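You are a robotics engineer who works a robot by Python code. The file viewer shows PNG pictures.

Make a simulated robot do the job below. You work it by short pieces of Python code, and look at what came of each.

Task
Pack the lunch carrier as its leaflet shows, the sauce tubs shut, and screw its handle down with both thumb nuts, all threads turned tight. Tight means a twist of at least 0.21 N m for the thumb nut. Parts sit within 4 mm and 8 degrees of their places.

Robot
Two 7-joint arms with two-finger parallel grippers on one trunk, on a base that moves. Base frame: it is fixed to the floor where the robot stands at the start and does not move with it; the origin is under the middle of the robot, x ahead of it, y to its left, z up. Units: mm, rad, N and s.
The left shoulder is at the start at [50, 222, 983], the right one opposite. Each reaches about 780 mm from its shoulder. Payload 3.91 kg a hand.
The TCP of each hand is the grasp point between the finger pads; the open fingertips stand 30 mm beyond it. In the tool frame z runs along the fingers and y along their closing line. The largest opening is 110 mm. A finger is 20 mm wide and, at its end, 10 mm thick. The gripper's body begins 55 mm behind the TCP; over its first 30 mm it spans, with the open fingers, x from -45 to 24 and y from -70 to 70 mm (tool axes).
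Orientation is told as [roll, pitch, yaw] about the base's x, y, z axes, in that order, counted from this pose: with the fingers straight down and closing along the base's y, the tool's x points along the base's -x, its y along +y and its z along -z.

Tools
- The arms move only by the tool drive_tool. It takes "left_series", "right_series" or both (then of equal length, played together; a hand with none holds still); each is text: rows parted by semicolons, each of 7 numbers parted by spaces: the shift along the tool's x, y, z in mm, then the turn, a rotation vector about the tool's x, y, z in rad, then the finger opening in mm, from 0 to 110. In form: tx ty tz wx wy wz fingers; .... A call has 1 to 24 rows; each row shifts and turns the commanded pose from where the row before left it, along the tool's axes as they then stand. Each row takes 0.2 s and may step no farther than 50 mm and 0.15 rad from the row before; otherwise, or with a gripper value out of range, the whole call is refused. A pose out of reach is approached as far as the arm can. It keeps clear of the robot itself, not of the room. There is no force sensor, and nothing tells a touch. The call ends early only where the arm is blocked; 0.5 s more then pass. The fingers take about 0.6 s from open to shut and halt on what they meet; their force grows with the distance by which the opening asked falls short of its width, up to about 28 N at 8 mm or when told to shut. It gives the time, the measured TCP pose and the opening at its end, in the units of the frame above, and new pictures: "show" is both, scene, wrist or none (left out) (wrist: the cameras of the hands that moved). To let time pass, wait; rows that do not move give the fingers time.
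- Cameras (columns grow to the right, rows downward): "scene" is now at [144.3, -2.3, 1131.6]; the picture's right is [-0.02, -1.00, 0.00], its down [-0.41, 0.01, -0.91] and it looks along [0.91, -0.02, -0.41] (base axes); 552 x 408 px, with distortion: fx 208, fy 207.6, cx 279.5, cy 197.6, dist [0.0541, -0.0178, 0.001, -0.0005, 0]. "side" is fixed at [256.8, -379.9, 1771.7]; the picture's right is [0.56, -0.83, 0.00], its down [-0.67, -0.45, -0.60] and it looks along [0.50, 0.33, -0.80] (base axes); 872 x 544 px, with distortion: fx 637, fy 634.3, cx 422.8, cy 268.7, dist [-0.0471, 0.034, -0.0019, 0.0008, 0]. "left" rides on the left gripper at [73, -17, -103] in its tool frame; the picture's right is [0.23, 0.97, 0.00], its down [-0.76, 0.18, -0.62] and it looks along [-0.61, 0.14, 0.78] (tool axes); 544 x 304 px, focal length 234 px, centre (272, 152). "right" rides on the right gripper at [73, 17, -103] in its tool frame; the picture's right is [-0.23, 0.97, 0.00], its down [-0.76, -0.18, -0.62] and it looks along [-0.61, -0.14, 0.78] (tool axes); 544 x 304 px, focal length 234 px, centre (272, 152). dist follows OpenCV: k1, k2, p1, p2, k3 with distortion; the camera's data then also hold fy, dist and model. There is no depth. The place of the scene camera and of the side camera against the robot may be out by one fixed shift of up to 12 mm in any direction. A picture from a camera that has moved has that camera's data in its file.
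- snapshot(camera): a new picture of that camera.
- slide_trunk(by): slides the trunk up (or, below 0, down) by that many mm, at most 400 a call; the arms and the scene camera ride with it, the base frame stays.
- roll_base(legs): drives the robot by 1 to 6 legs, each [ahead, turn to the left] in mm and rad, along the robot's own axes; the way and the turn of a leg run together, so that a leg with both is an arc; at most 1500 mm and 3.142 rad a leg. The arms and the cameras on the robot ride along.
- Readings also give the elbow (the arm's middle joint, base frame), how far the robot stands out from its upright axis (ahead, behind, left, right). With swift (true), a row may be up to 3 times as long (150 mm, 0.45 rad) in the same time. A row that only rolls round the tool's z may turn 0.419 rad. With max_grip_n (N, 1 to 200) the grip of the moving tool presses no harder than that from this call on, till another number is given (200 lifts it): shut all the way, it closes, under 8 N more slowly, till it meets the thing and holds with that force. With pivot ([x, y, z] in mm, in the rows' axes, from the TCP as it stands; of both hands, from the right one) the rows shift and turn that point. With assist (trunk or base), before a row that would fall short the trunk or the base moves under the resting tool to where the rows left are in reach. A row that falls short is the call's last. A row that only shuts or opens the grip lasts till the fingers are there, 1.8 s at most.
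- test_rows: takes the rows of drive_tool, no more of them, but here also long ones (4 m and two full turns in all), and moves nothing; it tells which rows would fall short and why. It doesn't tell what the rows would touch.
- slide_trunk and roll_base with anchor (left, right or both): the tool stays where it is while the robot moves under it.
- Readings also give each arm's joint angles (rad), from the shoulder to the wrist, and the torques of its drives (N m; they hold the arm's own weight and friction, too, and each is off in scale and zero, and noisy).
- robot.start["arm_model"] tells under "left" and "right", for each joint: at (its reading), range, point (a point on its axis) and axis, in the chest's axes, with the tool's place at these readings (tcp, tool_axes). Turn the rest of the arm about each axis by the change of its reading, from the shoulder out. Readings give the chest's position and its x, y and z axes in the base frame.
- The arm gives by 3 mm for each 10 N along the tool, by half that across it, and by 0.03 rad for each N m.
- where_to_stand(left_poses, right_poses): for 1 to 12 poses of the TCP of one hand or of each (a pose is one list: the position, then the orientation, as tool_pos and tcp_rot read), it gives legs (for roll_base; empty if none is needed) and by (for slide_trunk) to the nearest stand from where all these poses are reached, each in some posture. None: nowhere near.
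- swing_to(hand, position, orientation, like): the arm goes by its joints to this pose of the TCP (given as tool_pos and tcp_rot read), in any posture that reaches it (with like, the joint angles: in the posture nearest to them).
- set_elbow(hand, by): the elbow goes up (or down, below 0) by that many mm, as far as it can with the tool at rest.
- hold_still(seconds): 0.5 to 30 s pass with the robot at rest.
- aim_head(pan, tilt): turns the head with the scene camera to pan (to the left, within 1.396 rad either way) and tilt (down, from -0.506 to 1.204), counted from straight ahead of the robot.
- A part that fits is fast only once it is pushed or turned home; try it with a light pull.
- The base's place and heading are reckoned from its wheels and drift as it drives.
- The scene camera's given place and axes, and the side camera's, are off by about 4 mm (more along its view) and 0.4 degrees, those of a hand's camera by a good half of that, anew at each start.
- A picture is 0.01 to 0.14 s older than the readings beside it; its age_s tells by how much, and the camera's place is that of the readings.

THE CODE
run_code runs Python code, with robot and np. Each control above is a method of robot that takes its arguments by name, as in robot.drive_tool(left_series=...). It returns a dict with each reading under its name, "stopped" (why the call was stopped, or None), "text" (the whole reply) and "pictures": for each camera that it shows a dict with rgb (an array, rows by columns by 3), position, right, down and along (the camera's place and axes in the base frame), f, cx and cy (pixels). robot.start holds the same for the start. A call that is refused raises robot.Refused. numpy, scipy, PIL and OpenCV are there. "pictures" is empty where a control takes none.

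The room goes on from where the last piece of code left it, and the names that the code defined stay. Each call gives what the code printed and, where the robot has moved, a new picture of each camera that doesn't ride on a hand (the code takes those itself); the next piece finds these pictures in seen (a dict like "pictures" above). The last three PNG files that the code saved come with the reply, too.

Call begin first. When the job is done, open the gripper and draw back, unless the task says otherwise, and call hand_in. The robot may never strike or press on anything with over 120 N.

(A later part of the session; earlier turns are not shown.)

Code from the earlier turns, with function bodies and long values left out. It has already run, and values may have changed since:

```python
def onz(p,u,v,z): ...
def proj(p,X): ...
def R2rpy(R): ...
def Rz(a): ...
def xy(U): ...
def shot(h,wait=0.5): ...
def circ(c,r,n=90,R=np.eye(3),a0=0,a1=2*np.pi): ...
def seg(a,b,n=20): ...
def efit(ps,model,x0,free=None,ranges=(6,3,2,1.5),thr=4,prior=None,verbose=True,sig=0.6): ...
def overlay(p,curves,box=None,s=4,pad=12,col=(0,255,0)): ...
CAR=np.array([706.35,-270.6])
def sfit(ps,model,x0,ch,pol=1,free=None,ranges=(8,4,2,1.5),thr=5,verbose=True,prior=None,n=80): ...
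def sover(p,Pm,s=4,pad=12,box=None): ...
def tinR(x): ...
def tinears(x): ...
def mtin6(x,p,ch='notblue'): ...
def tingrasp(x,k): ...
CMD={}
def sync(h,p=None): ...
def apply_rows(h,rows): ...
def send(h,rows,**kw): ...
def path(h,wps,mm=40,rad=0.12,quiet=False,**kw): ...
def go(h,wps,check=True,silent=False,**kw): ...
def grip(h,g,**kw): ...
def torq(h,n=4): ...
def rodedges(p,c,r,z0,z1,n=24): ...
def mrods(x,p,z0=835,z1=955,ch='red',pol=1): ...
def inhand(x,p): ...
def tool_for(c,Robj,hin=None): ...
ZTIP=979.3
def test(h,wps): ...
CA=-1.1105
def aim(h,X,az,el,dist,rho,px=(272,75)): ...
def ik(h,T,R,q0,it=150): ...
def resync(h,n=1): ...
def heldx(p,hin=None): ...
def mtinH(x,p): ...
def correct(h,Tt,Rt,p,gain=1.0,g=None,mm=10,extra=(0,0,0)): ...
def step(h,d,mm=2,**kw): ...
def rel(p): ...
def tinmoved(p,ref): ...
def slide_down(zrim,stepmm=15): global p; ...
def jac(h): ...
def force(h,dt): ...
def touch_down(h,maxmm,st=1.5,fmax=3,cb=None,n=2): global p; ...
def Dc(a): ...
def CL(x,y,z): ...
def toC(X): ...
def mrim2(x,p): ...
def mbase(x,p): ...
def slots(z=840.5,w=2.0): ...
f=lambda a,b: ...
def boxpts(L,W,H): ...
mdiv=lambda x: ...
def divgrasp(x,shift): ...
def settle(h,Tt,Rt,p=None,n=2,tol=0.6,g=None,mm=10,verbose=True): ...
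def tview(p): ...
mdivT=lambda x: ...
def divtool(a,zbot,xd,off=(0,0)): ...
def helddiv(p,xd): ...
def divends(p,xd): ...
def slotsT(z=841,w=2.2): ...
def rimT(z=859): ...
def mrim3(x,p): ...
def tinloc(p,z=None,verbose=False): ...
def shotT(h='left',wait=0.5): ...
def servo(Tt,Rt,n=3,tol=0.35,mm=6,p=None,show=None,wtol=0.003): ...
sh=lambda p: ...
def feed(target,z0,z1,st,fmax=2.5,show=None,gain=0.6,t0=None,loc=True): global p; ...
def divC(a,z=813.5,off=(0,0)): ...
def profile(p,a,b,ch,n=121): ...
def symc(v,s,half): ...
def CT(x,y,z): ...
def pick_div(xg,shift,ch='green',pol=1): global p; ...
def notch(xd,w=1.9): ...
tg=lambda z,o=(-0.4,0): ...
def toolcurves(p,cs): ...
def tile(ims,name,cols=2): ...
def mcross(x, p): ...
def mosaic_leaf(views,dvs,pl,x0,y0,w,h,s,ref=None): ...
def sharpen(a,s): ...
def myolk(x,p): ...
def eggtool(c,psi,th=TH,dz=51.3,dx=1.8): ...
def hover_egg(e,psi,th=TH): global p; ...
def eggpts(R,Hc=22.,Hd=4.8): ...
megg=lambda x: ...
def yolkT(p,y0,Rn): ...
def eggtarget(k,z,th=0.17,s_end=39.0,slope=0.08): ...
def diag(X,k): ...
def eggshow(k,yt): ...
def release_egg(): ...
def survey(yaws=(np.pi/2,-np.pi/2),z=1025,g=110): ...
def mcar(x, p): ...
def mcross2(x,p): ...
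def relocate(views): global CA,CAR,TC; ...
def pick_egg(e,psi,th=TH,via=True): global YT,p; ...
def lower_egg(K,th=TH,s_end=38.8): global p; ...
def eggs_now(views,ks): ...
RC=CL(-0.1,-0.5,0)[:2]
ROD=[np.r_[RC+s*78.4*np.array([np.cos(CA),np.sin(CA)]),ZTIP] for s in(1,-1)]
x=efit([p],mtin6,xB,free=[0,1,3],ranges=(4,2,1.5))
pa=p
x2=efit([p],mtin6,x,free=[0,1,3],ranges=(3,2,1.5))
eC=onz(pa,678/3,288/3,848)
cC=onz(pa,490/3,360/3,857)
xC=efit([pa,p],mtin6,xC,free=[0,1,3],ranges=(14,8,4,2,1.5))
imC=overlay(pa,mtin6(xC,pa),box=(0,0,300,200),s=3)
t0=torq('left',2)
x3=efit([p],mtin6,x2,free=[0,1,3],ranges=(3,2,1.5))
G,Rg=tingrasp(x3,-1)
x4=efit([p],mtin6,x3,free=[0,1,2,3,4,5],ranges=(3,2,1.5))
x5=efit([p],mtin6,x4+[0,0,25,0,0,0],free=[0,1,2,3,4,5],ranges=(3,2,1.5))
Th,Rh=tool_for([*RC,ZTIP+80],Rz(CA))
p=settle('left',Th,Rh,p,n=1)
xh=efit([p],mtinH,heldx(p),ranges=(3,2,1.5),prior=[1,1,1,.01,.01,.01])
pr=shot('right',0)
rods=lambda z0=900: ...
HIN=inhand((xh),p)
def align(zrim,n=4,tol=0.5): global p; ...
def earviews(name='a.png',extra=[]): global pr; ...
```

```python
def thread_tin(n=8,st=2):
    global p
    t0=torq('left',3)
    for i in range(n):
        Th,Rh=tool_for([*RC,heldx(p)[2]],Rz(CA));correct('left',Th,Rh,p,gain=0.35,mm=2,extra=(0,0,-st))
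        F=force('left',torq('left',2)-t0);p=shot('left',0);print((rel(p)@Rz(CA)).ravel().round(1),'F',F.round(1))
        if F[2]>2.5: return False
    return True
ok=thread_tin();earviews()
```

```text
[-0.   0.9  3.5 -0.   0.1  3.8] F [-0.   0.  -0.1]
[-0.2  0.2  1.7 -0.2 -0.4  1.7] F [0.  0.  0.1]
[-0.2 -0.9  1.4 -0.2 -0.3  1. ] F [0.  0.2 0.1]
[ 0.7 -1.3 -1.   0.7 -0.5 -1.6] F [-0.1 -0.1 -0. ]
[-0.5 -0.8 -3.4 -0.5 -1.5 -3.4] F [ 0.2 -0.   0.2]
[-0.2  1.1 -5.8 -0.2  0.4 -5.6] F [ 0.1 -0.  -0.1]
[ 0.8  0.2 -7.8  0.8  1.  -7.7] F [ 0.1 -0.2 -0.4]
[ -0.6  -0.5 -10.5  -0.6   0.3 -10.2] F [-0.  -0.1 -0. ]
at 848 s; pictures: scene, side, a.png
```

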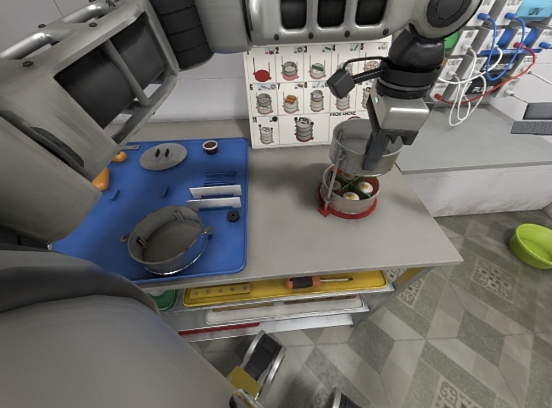

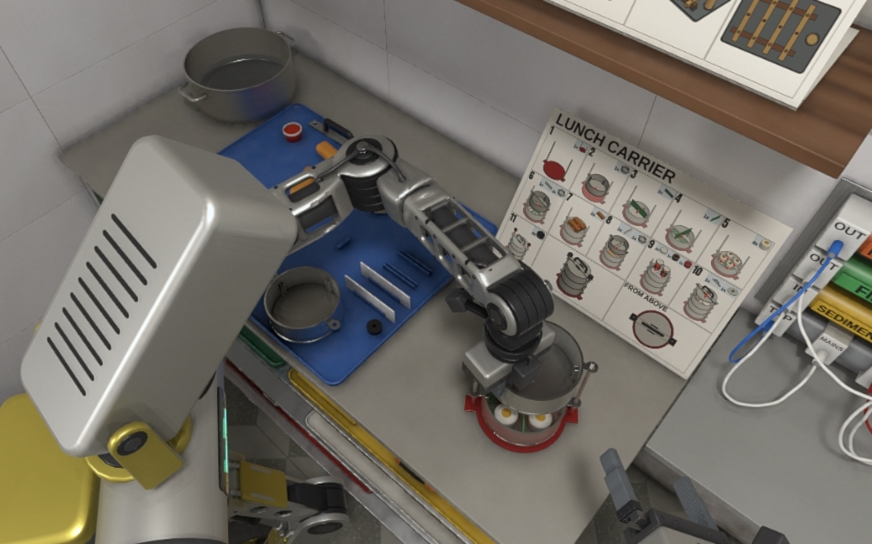

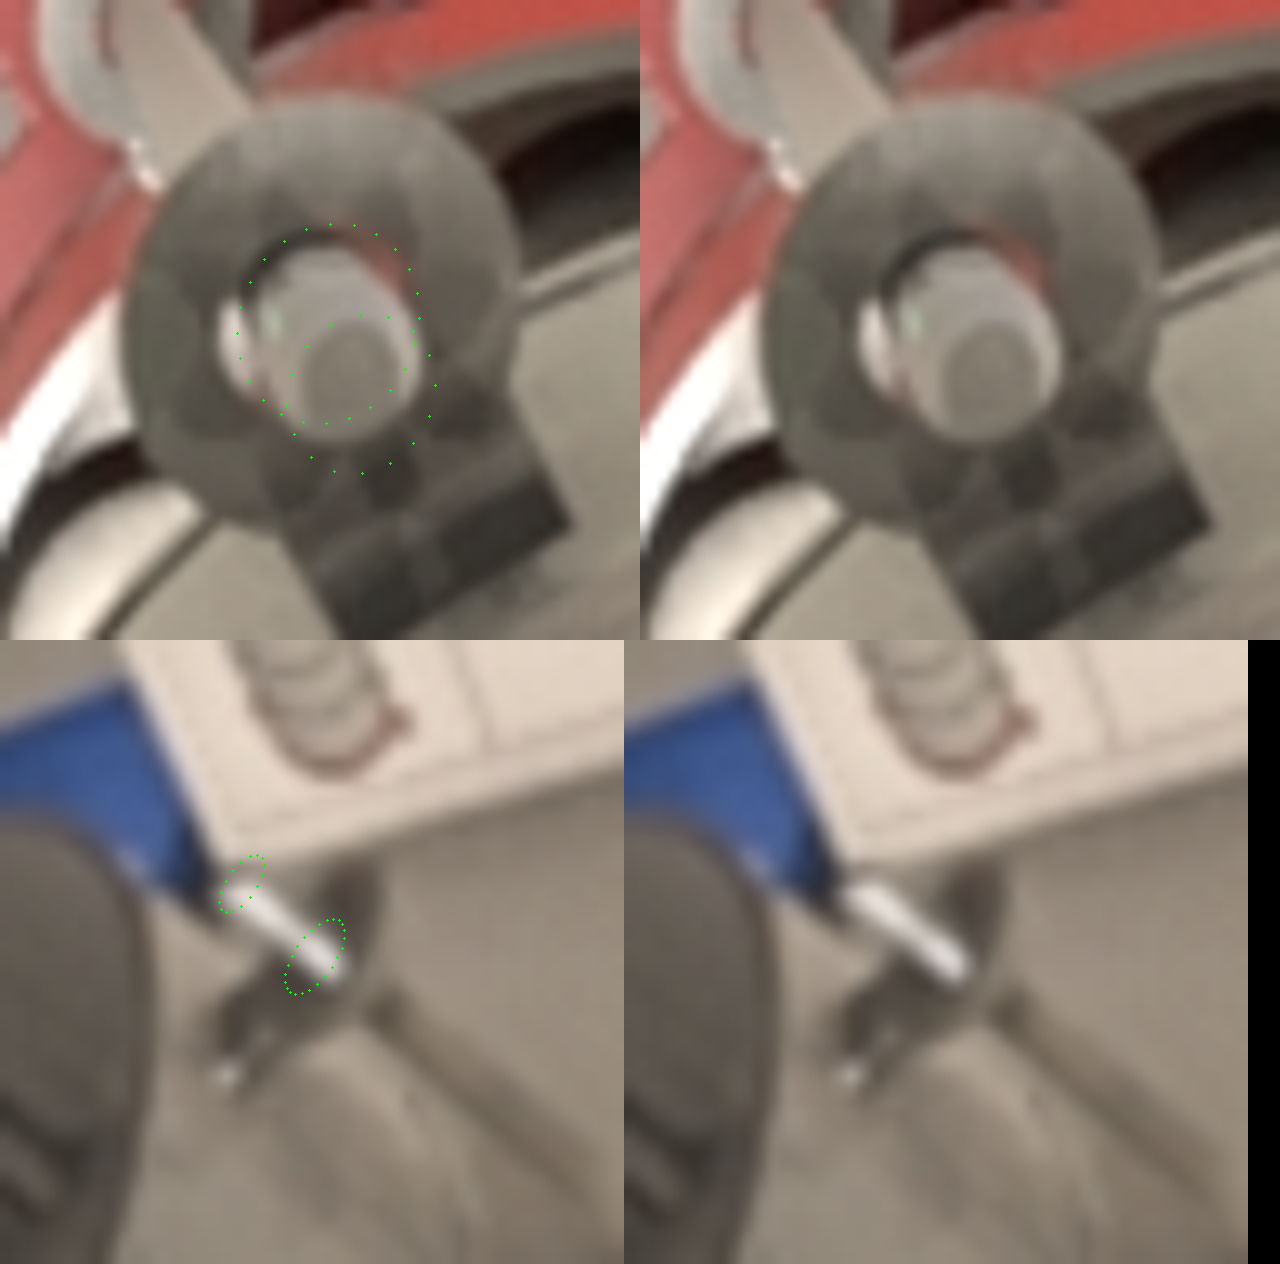

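```python
def slide_down(zrim,stepmm=12):
    global p
    t0=torq('left',2)
    while True:
        xh=heldx(p);dz=max(-stepmm,zrim-xh[2])
        if dz>-0.8: break
        Th,Rh=tool_for([*RC,xh[2]],Rz(CA))
        correct('left',Th,Rh,p,gain=0.4,mm=4,extra=(0,0,dz));F=force('left',torq('left',1)-t0);p=shot('left',0)
        print((rel(p)@Rz(CA))[:,:2].ravel().round(1),'rim %.1f'%heldx(p)[2],'F',F.round(1))
        if F[2]>4: print('force');break
slide_down(918)
ok=touch_down('left',16,st=1.5,fmax=3,cb=lambda p:'rim %.1f'%heldx(p)[2])
pr=shot('right',0);xh=efit([p],mtinH,heldx(p),ranges=(3,2,1.5),prior=[1,1,1,.01,.01,.01])
tile([overlay(p,mtinH(xh,p),box=(200,0,544,230),s=3),overlay(pr,[],box=(200,20,400,200),s=5)],'a.png',1)
```

```text
[-1.   0.  -1.  -0.6] rim 965.9 F [-0.3 -0.1 -0.1]
[ 0.4  0.   0.4 -0.4] rim 954.0 F [ 0.2 -0.8 -0.3]
[-0.1  0.9 -0.1  0.5] rim 941.9 F [ 0.4 -0.5 -0.7]
[-0.1 -0.2 -0.1  0.7] rim 929.9 F [ 0.7 -0.7 -0.4]
[-0.5  0.  -0.5 -0.3] rim 918.2 F [ 1.  -0.2  0.2]
z 922.3 cmd 924.2 F [-0.1 -0.1  0.1] rim 916.8
z 920.7 cmd 922.7 F [-0.2 -0.2 -0. ] rim 915.2
z 918.9 cmd 921.2 F [-0.  -0.3  0.2] rim 913.3
z 917.4 cmd 919.7 F [-0.  -0.2 -0.1] rim 911.9
z 916.3 cmd 918.2 F [-0.1 -0.3  0.1] rim 910.8
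z 915.3 cmd 916.7 F [ 0.  -0.3  0.1] rim 909.7
z 912.7 cmd 915.2 F [-0.1 -0.2  0.3] rim 907.2
z 911.8 cmd 913.7 F [-0.3 -0.6  1. ] rim 906.3
z 911.9 cmd 912.2 F [ 1.1 -0.4  3.7] rim 906.6
fit [707.178, -270.082, 904.627, -1.076, 0.016, -0.02] n 91 med|r| 0.23 inl 0.81
at 872 s; pictures: scene, side, a.png
```

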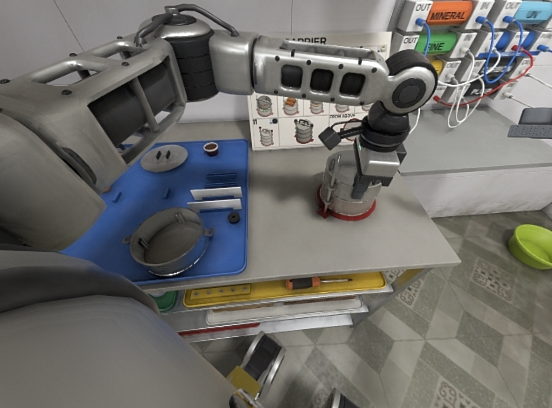

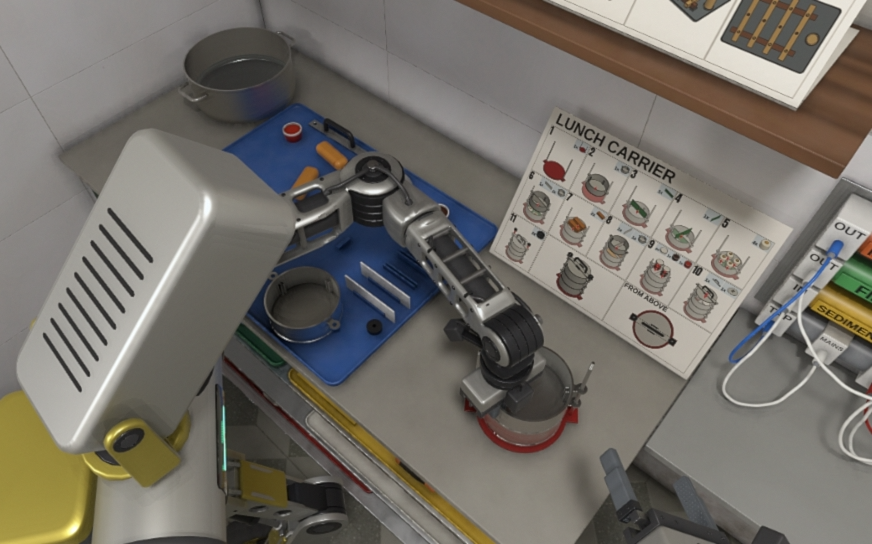

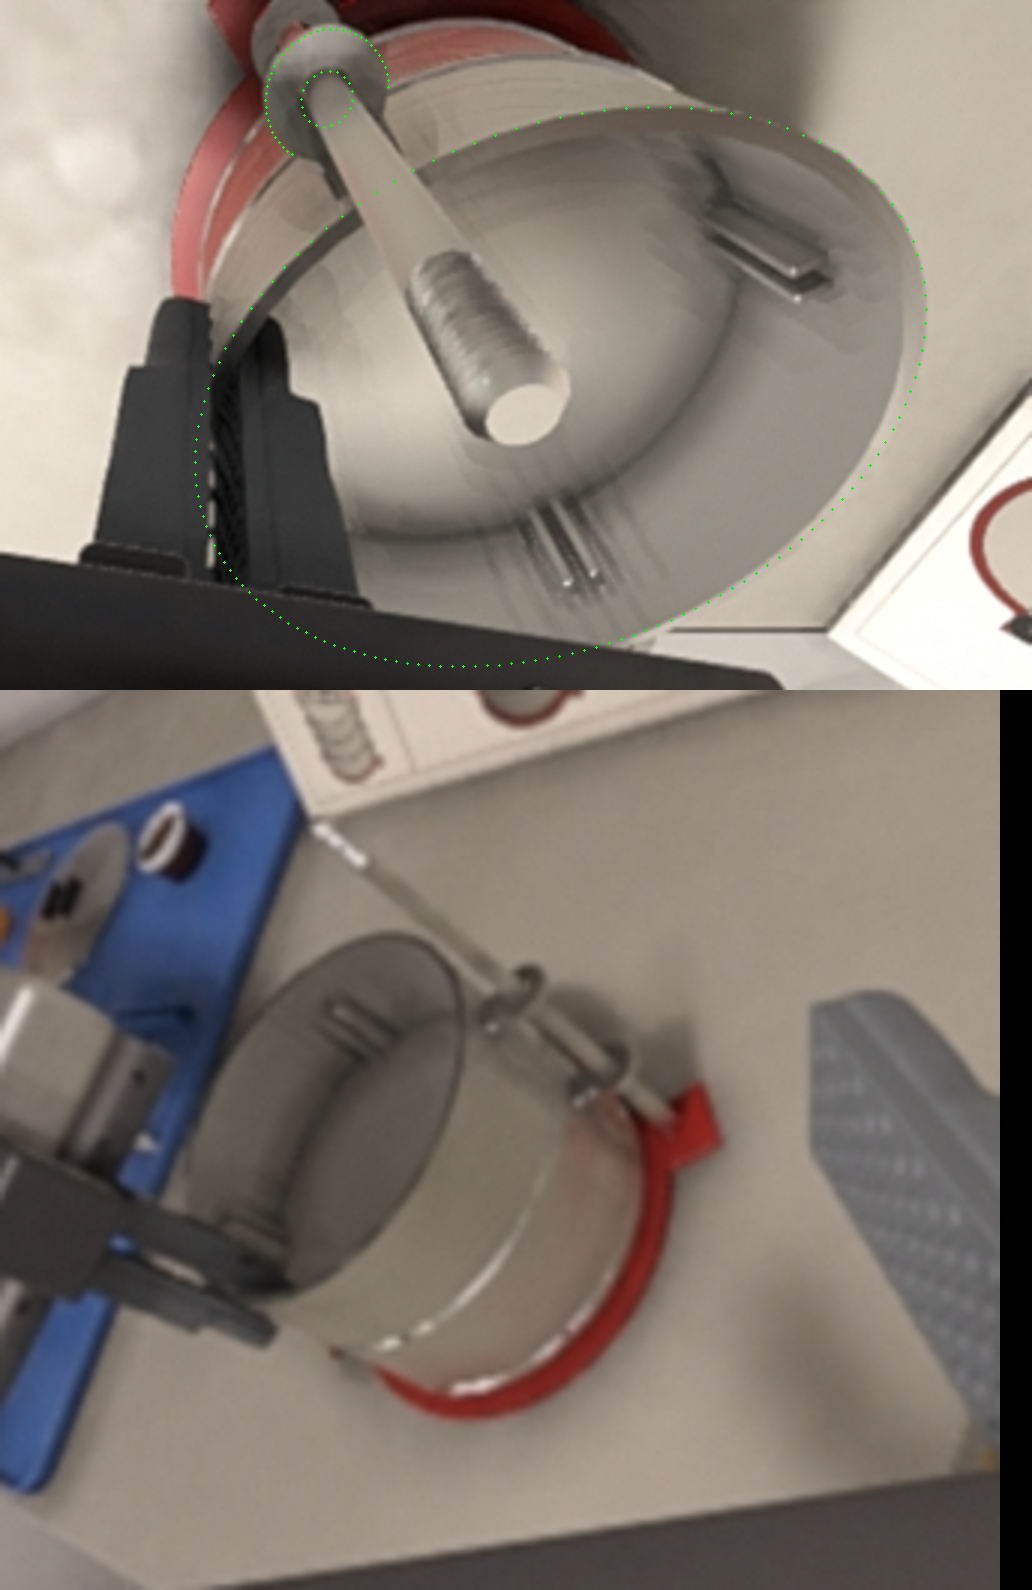

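```python
step('left',[0,0,1]);grip('left',24)
step('left',[0,0,15],mm=5);step('left',[0,0,35],mm=10);go('left',[(np.r_[CMD['left'][0][:2],1035],None,60,25)],silent=True)
SVW=survey((-np.pi/2,0,np.pi/2),z=1040)
for q in SVW: x=efit([q],mrim3,[*CAR,906.5,65.5,62],free=[0,1,2],ranges=(3,2,1.5,1))
x=efit(SVW,mrim3,[*CAR,906.5,65.5,62],free=[0,1,2,3,4],ranges=(3,2,1.5,1))
tile([overlay(q,mrim3(x,q),box=(130,0,420,200),s=3) for q in SVW],'a.png',2)
```

```text
gap 24.7 
fit [706.92, -269.435, 906.999, 65.5, 62.0] n 264 med|r| 0.20 inl 0.98
fit [706.295, -269.414, 907.91, 65.5, 62.0] n 287 med|r| 0.13 inl 0.99
fit [705.559, -270.085, 908.194, 65.5, 62.0] n 262 med|r| 0.17 inl 0.98
fit [706.361, -269.711, 906.263, 65.883, 62.539] n 796 med|r| 0.22 inl 0.90
at 886 s; pictures: scene, side, a.png
```

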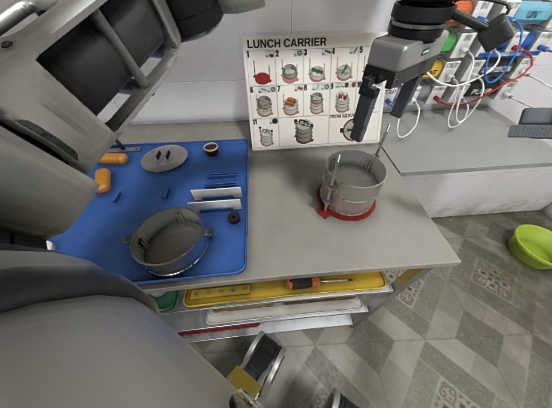

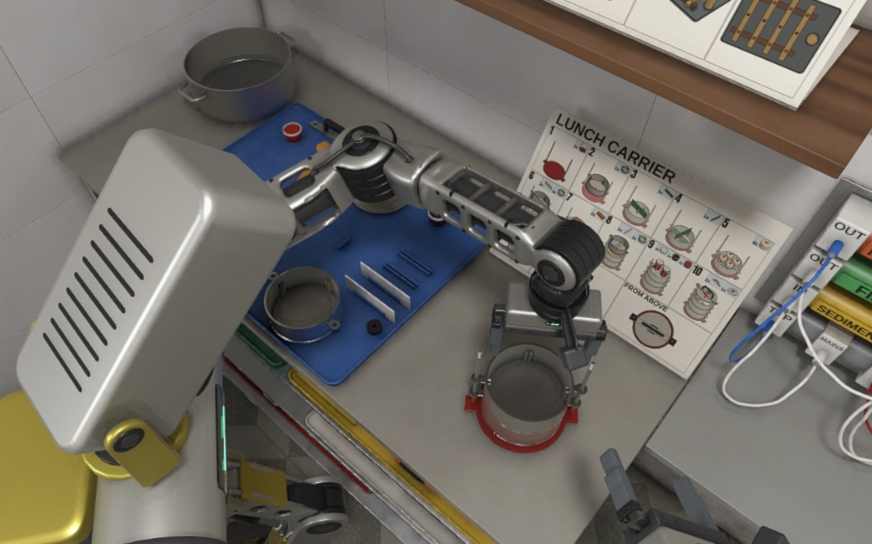

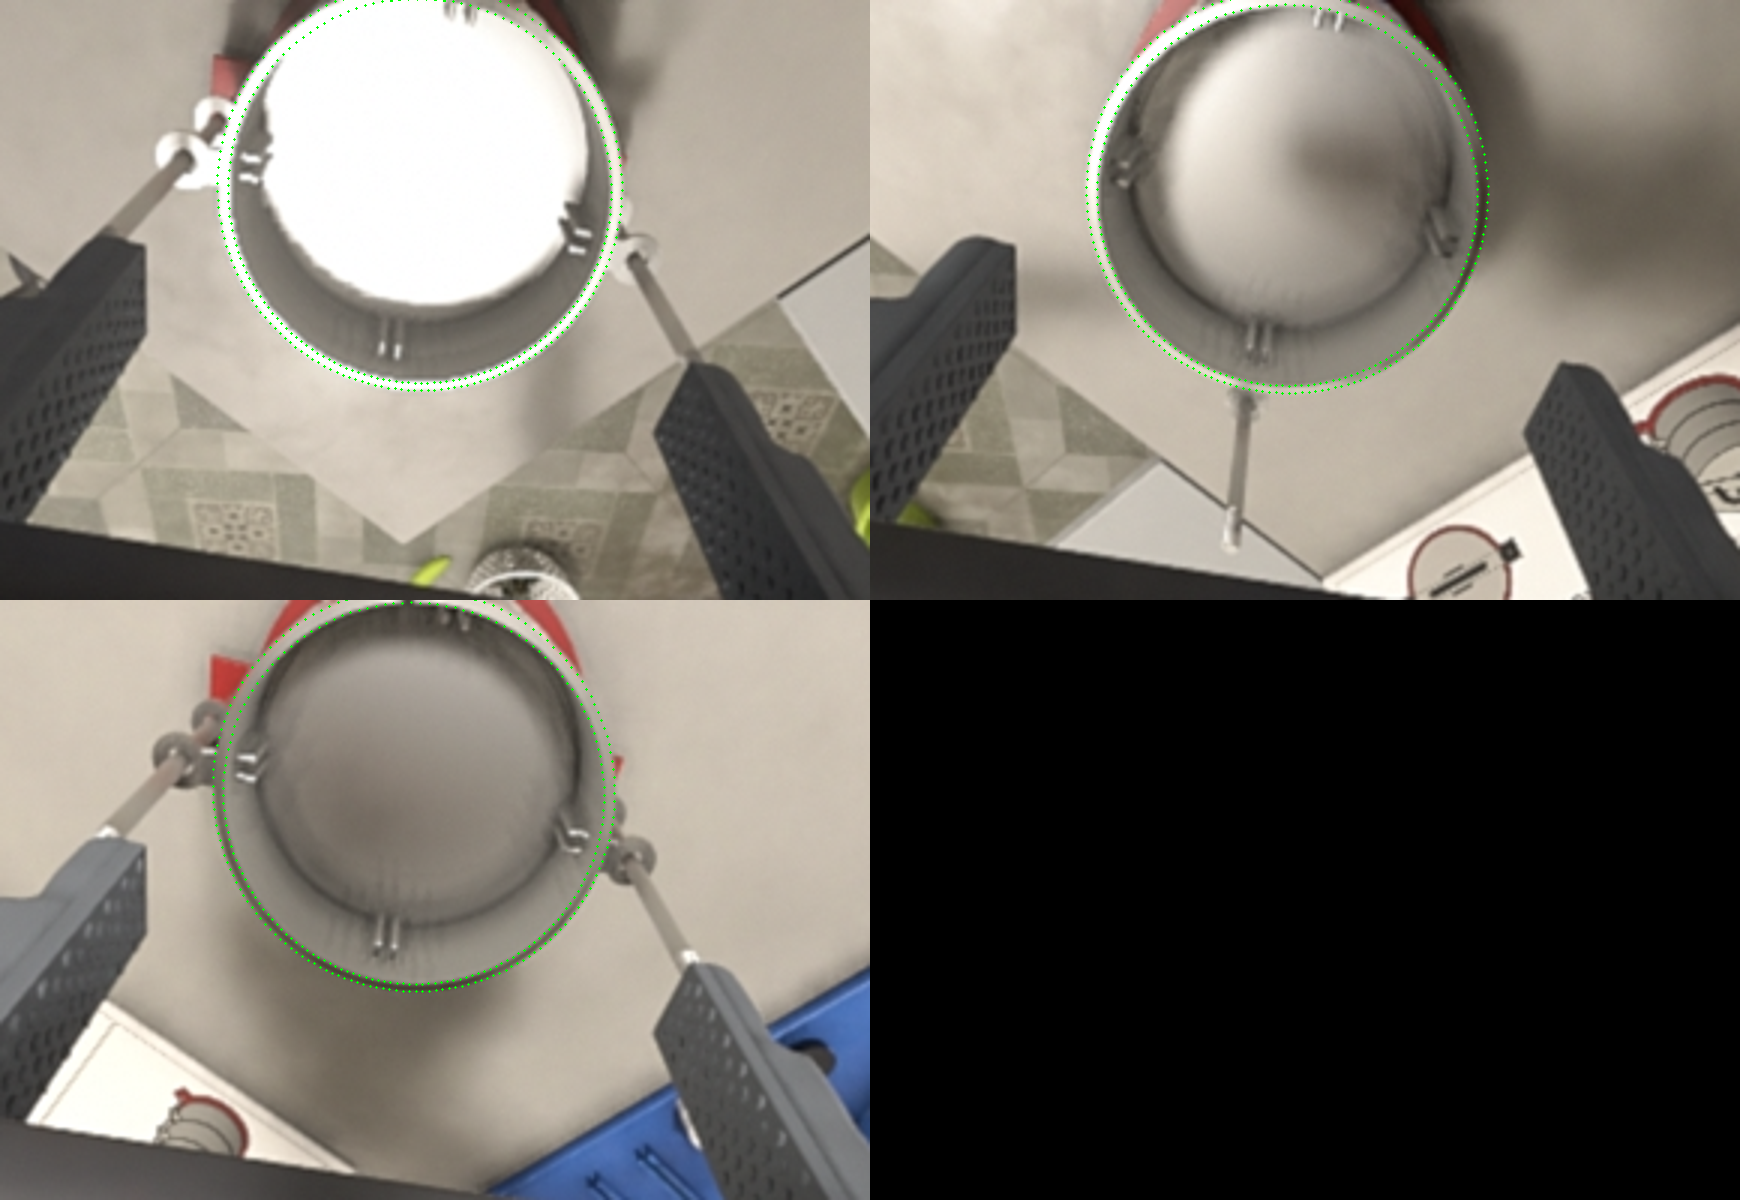

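```python
ZR=907.0;CAR=np.array([706.3,-269.65])
def slotoff(views):
    s=np.linspace(-9,9,121)
    for q in views:
        d=tinloc(q);o=[]
        for k in range(4):
            R=Rz(CA+k*np.pi/2);c=CT(0,0,ZR-18)+d
            try:
                u=proj(q,c+R@[58.5,0,0])[0]
                v=np.mean([profile(q,c+R@[r,-9,0],c+R@[r,9,0],'gray') for r in(57,58,59)],0);o.append(symc(v,s,5.5) if u[1]>4 else None)
            except Exception as e: o.append(None)
        print(d,o)
slotoff(SVW)
xw=np.array([771.4,51.9,804.7,1.453,120.2,2.55,34.5])
xw1,pa=pick_div(xw,0,'R',1)
tile([sover(pa,mdiv(xw1),box=(120,0,430,220),s=4),sover(p,mdiv(xw1),box=(120,0,430,220),s=4)],'a.png',1)
```

```text
[0.62 0.23 0.04] [np.float64(-0.4), None, np.float64(1.5), np.float64(0.7)]
[-0.01  0.23  0.9 ] [np.float64(0.1), np.float64(0.6), np.float64(1.1), np.float64(1.1)]
[-0.74 -0.44  1.17] [np.float64(0.45), np.float64(0.7), np.float64(0.5), np.float64(1.2)]
l xyz [769.2  52.7 879. ] err [-2.2  0.8 -1. ] [-3.  2. -1.] gap 18.8 q [ 1.48  1.5  -1.64  2.09  1.49 -1.44 -0.33] elb [ 642.  416. 1109.] 
sfit [770.983, 52.317, 804.7, 1.457, 120.2, 2.55, 34.5] n 70 med|r| 0.12 inl 1.00
settled, lacks [ 0.96  0.72 -0.59] [-5.6  6.6  2.8]
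sfit [770.987, 51.695, 804.7, 1.457, 120.2, 2.55, 34.5] n 71 med|r| 0.22 inl 0.96
in tool [-0.1   0.66 48.4 ]
at 895 s; pictures: scene, side, a.png
```

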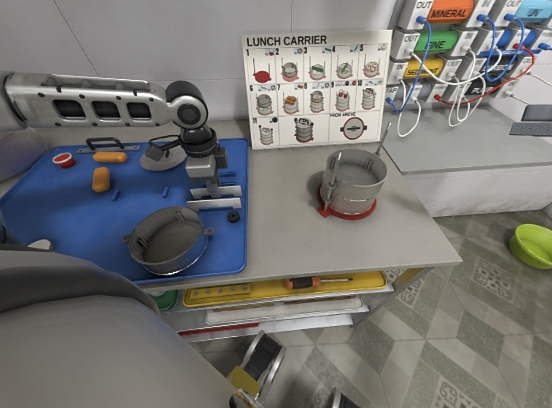

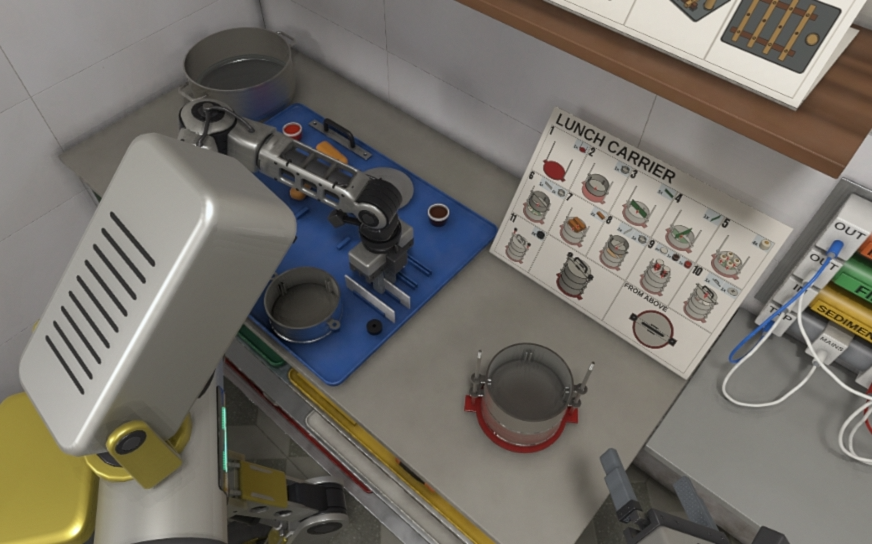

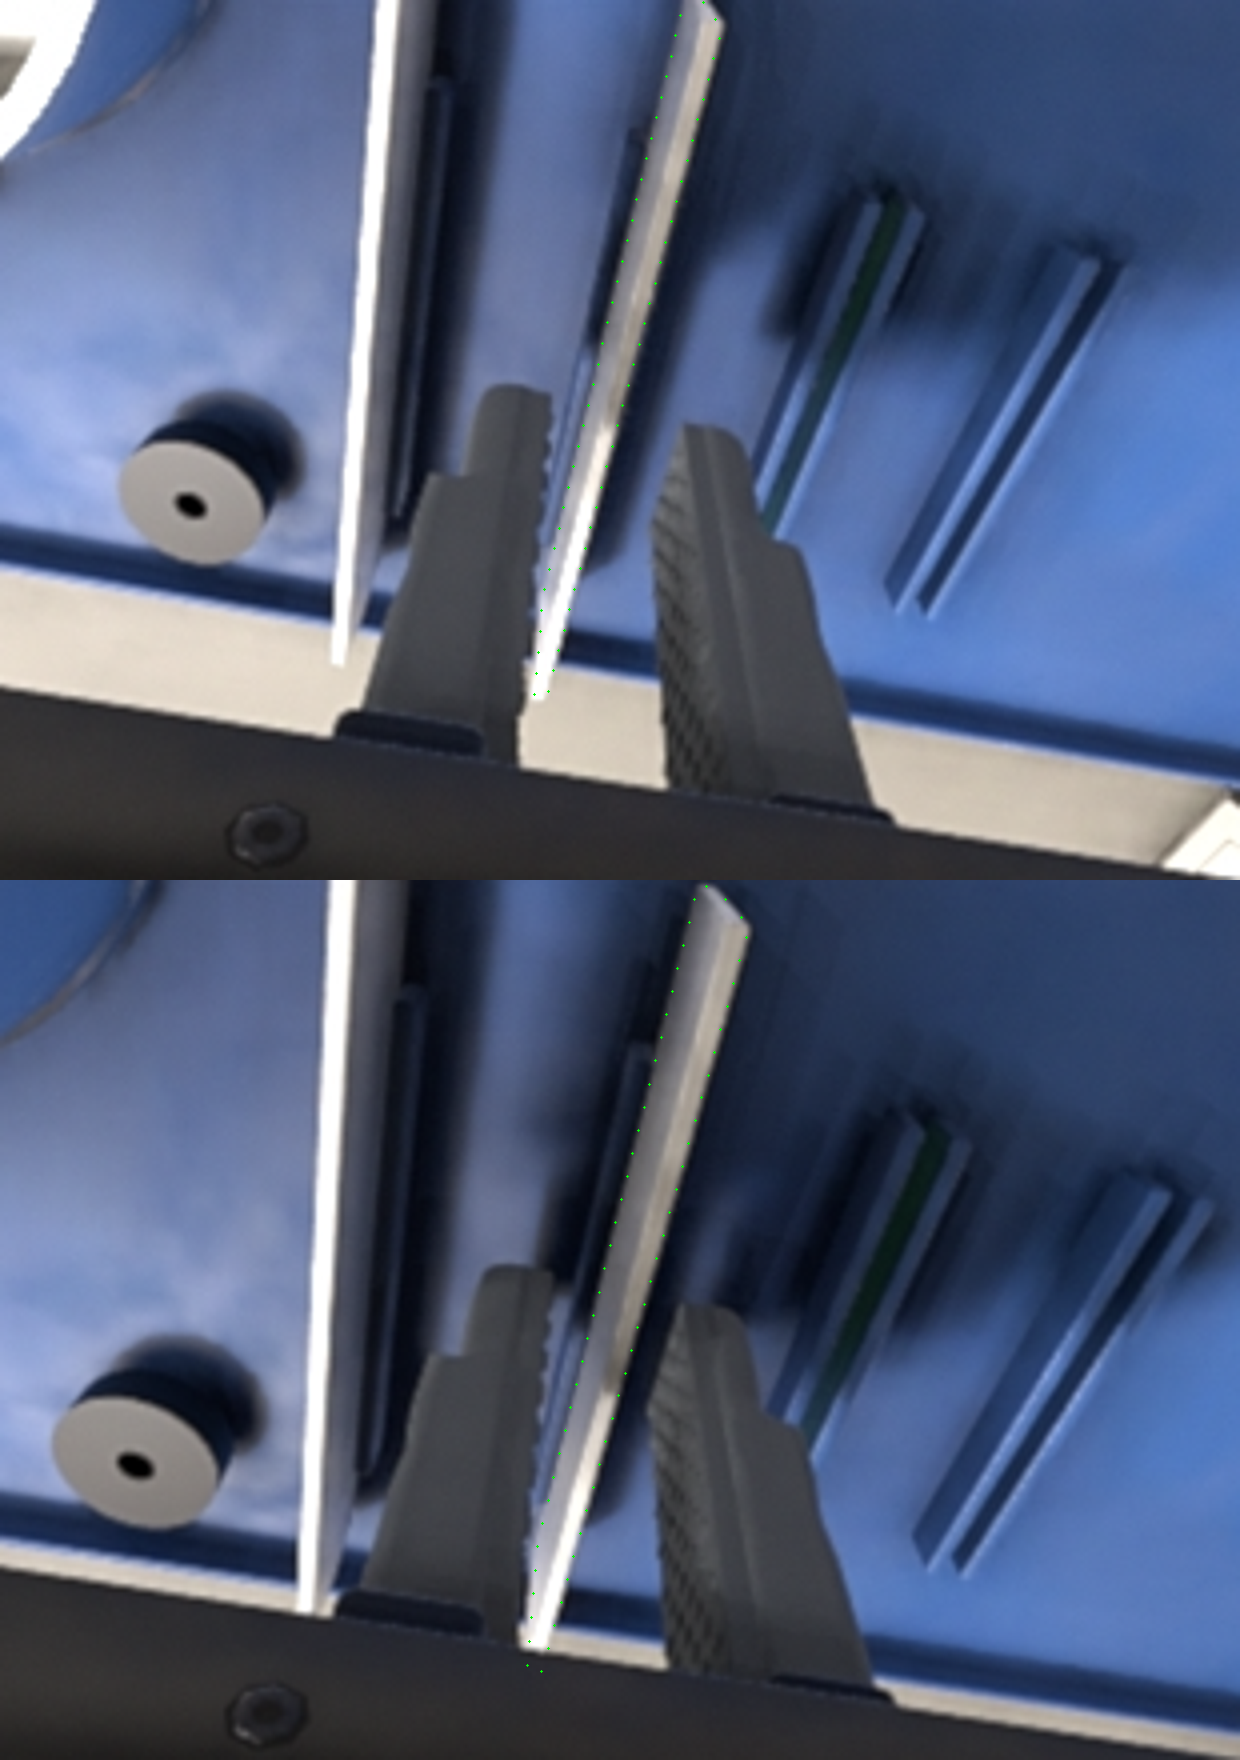

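```python
NUTV=[pa,p]
xw2=sfit([pa],mdiv,[731.5,57,804.7,1.453,120.2,2.55,34.5],'R',1,free=[0,1,3],ranges=(8,4,2,1.5))
grip('left',0);step('left',[0,0,12],mm=4);step('left',[0,0,35],mm=12);p=shot('left')
xd=sfit([tview(p)],mdivT,[0,0,48.3,0,0,0],'R',1,ranges=(3,2,1.5),prior=[2,0.5,1,0.01,0.02,0.01])
a2=0.011
Tt,Rt=divtool(a2,1000,xd)
go('left',[(np.r_[CMD['left'][0][:2],980],None,None,25),(xy([800,10,1055]),None,None,30),(Tt,Rt,None,30)])
im1=sover(tview(p),mdivT(xd),box=(200,0,400,220),s=4)
resync('left');Tt,Rt=divtool(a2,ZR+6,xd);go('left',[(Tt,Rt,None,15)])
p=servo(Tt,Rt,show=lambda p:divends(p,xd))
slotoff([p])
def slotsA(a,z,w=2.0):
    out=[]
    for k in range(4):
        R=Rz(k*np.pi/2+a)
        for s in(-1,1): out.append(seg(CT(*(R@[56,s*w,0])[:2],z),CT(*(R@[62,s*w,0])[:2],z),4))
    return out
tile([im1,overlay(p,rimT(ZR)+slotsA(a2,ZR-18)+[helddiv(p,xd)],box=(130,0,430,220),s=4)],'a.png',2)
```

```text
sfit [731.17, 60.653, 804.7, 1.45, 120.2, 2.55, 34.5] n 62 med|r| 0.13 inl 0.94
gap 1.4 
sfit [0.061, 0.016, 48.286, 0.001, -0.001, -0.002] n 44 med|r| 0.09 inl 1.00
l xyz [ 705.3 -270.4 1047.4] err [-1.  -0.7 -0.9] [2. 3. 4.] gap 1.4 q [ 1.78  0.36 -1.49  1.27  1.72 -1.78  0.61] elb [ 713.  107. 1174.] 
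l xyz [ 707.1 -269.2  960. ] err [ 0.8  0.5 -1.3] [-0.  2. -7.] gap 1.4 q [ 1.65  0.4  -1.58  1.36  1.64 -1.61  0.63] elb [ 720.  118. 1137.] 
  lacks [ 0.62 -0.76  0.49] [ 2.3 -4.4  5.6] d [-0.22 -0.6  -0.86] [-60.62   0.19 912.5   59.38   0.84 912.51]
  lacks [-0.04 -0.78 -0.55] [-4.   8.5 -2.3] d [-0.26 -0.9  -0.37] [-59.94   0.43 913.53  60.05   2.04 913.58]
  lacks [0.16 0.25 0.57] [ 2.  -2.4  6. ] d [-0.15 -0.82  0.11] [-60.12  -0.7  912.39  59.87  -0.1  912.47]
  lacks [-0.07  0.49 -0.37] [-6.9  0.  -3.3] d [ 0.3  -0.52 -0.58] [-60.21  -1.2  913.74  59.77   0.52 913.01]
[-0. -0.  0.] [np.float64(-1.3), np.float64(-0.2), None, np.float64(1.15)]
at 908 s; pictures: scene, side, a.png
```

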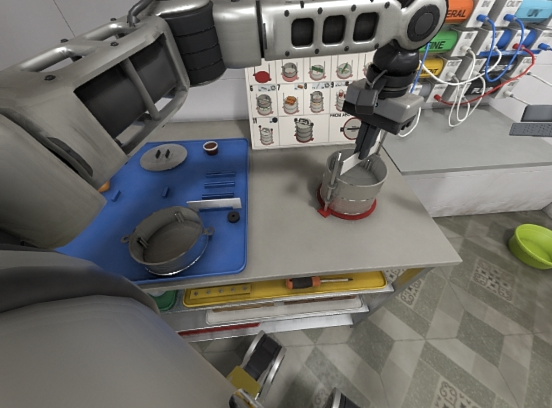

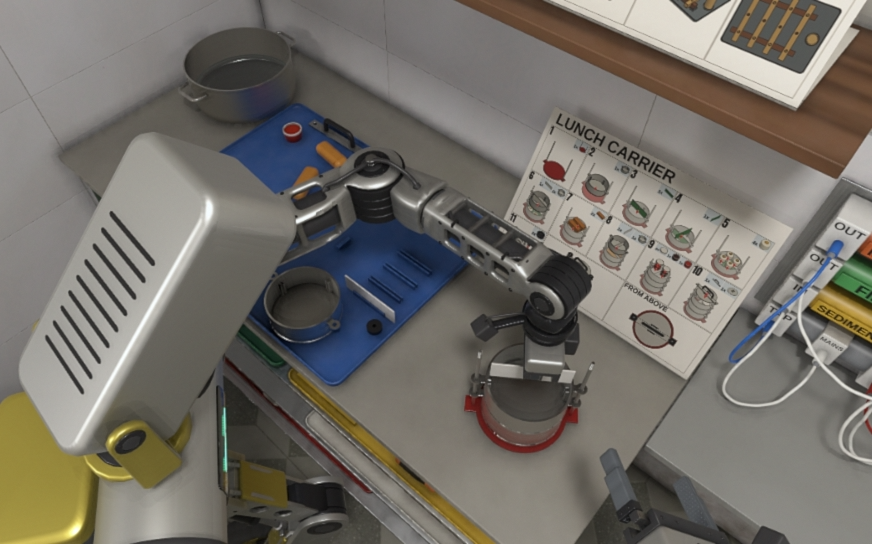

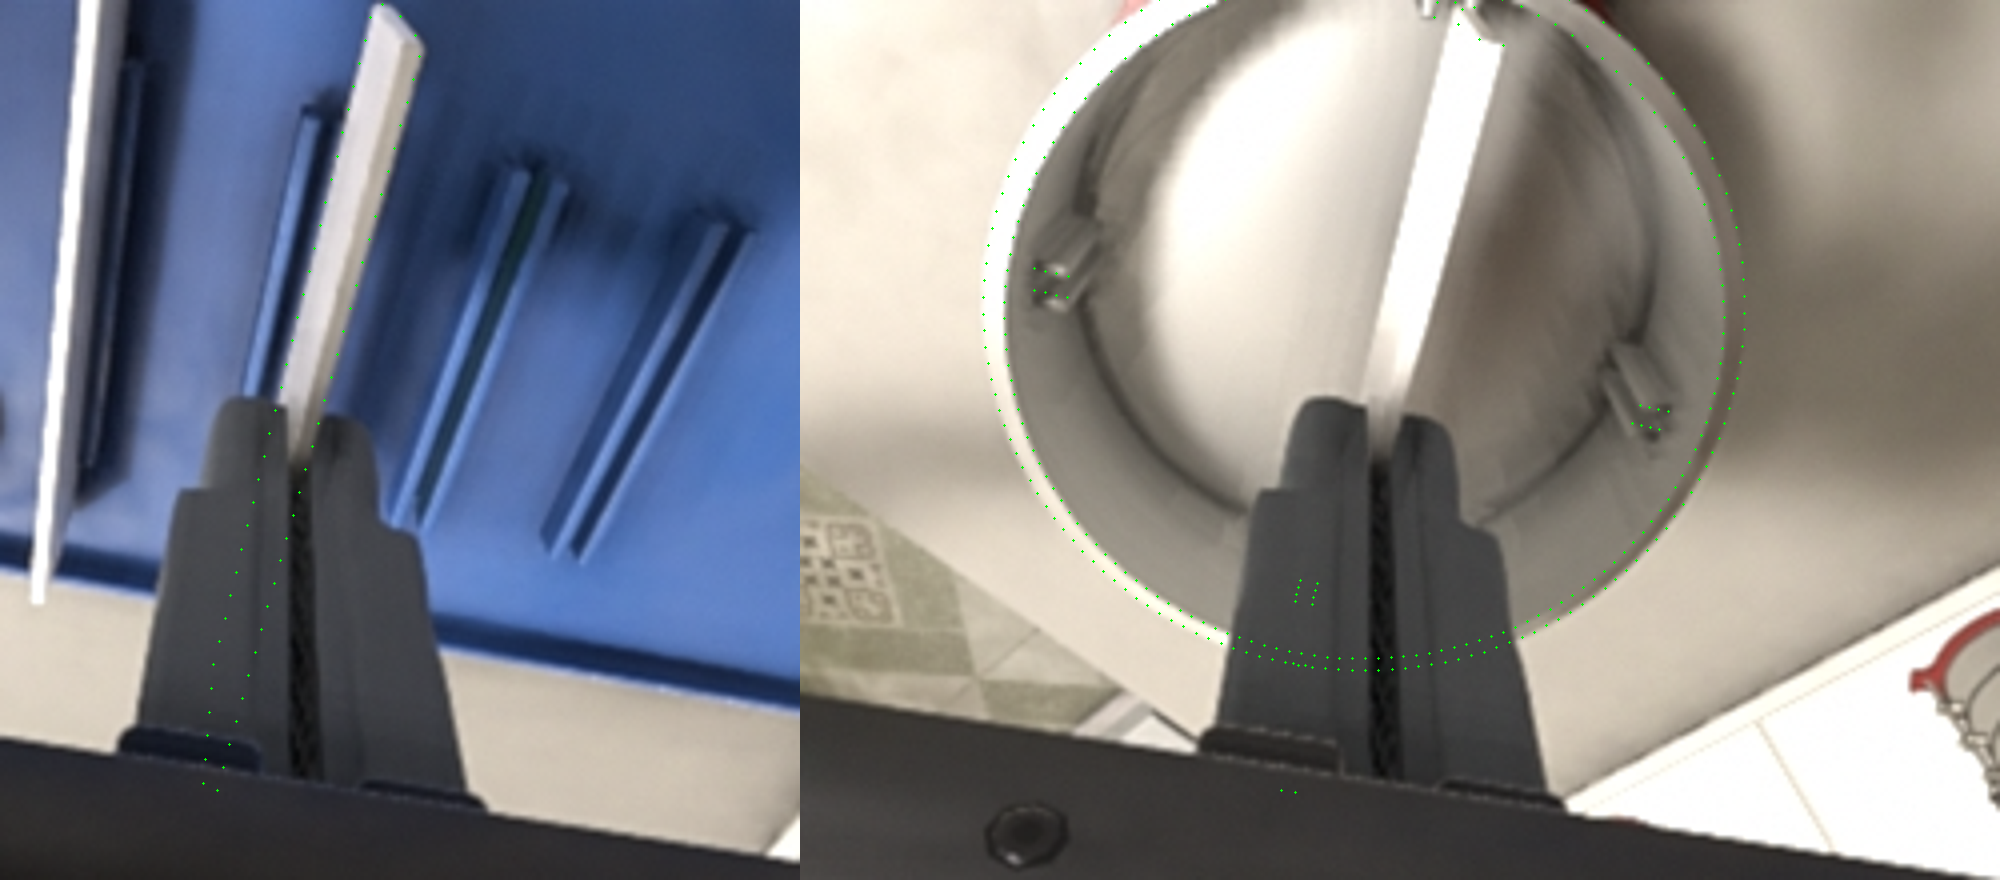

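```python
sh=lambda p:divends(p,xd)
tg=lambda z:divtool(a2,z,xd)
t0=torq('left',3)
ok=feed(tg,ZR+6,ZR-15.5,3.6,show=sh,t0=t0,gain=0.5)
slotoff([p]);pr=shot('right',0)
tile([overlay(p,rimT(ZR)+slotsA(a2,ZR-18)+[helddiv(p,xd)],box=(130,0,430,220),s=4),overlay(p,slotsA(a2,ZR-18)+[helddiv(p,xd)],box=(265,0,335,50),s=11),overlay(pr,[],box=(200,20,400,200),s=5)],'a.png',2)
```

```text
z 909.4 F [0.1 0.2 0.1] [-60.1  -0.7 909.8  59.9   0.8 909.6]
z 905.8 F [ 0.1  0.1 -0.4] [-60.   -0.9 905.7  60.    0.9 905.9]
z 902.2 F [ 0.3  0.1 -0.3] [-59.9  -0.8 902.4  60.1   0.8 902.4]
z 898.6 F [ 0.3  0.2 -0.2] [-59.9  -0.6 898.9  60.1   0.5 898.8]
z 895.0 F [ 0.1  0.1 -0.3] [-59.9  -0.5 895.9  60.1   0.4 895.8]
z 891.5 F [ 0.3  0.3 -0.1] [-59.7  -0.6 891.8  60.3   0.6 891.9]
[-0.   -0.03 -0.04] [np.float64(-1.15), np.float64(-0.3), None, np.float64(1.15)]
at 920 s; pictures: scene, side, a.png
```

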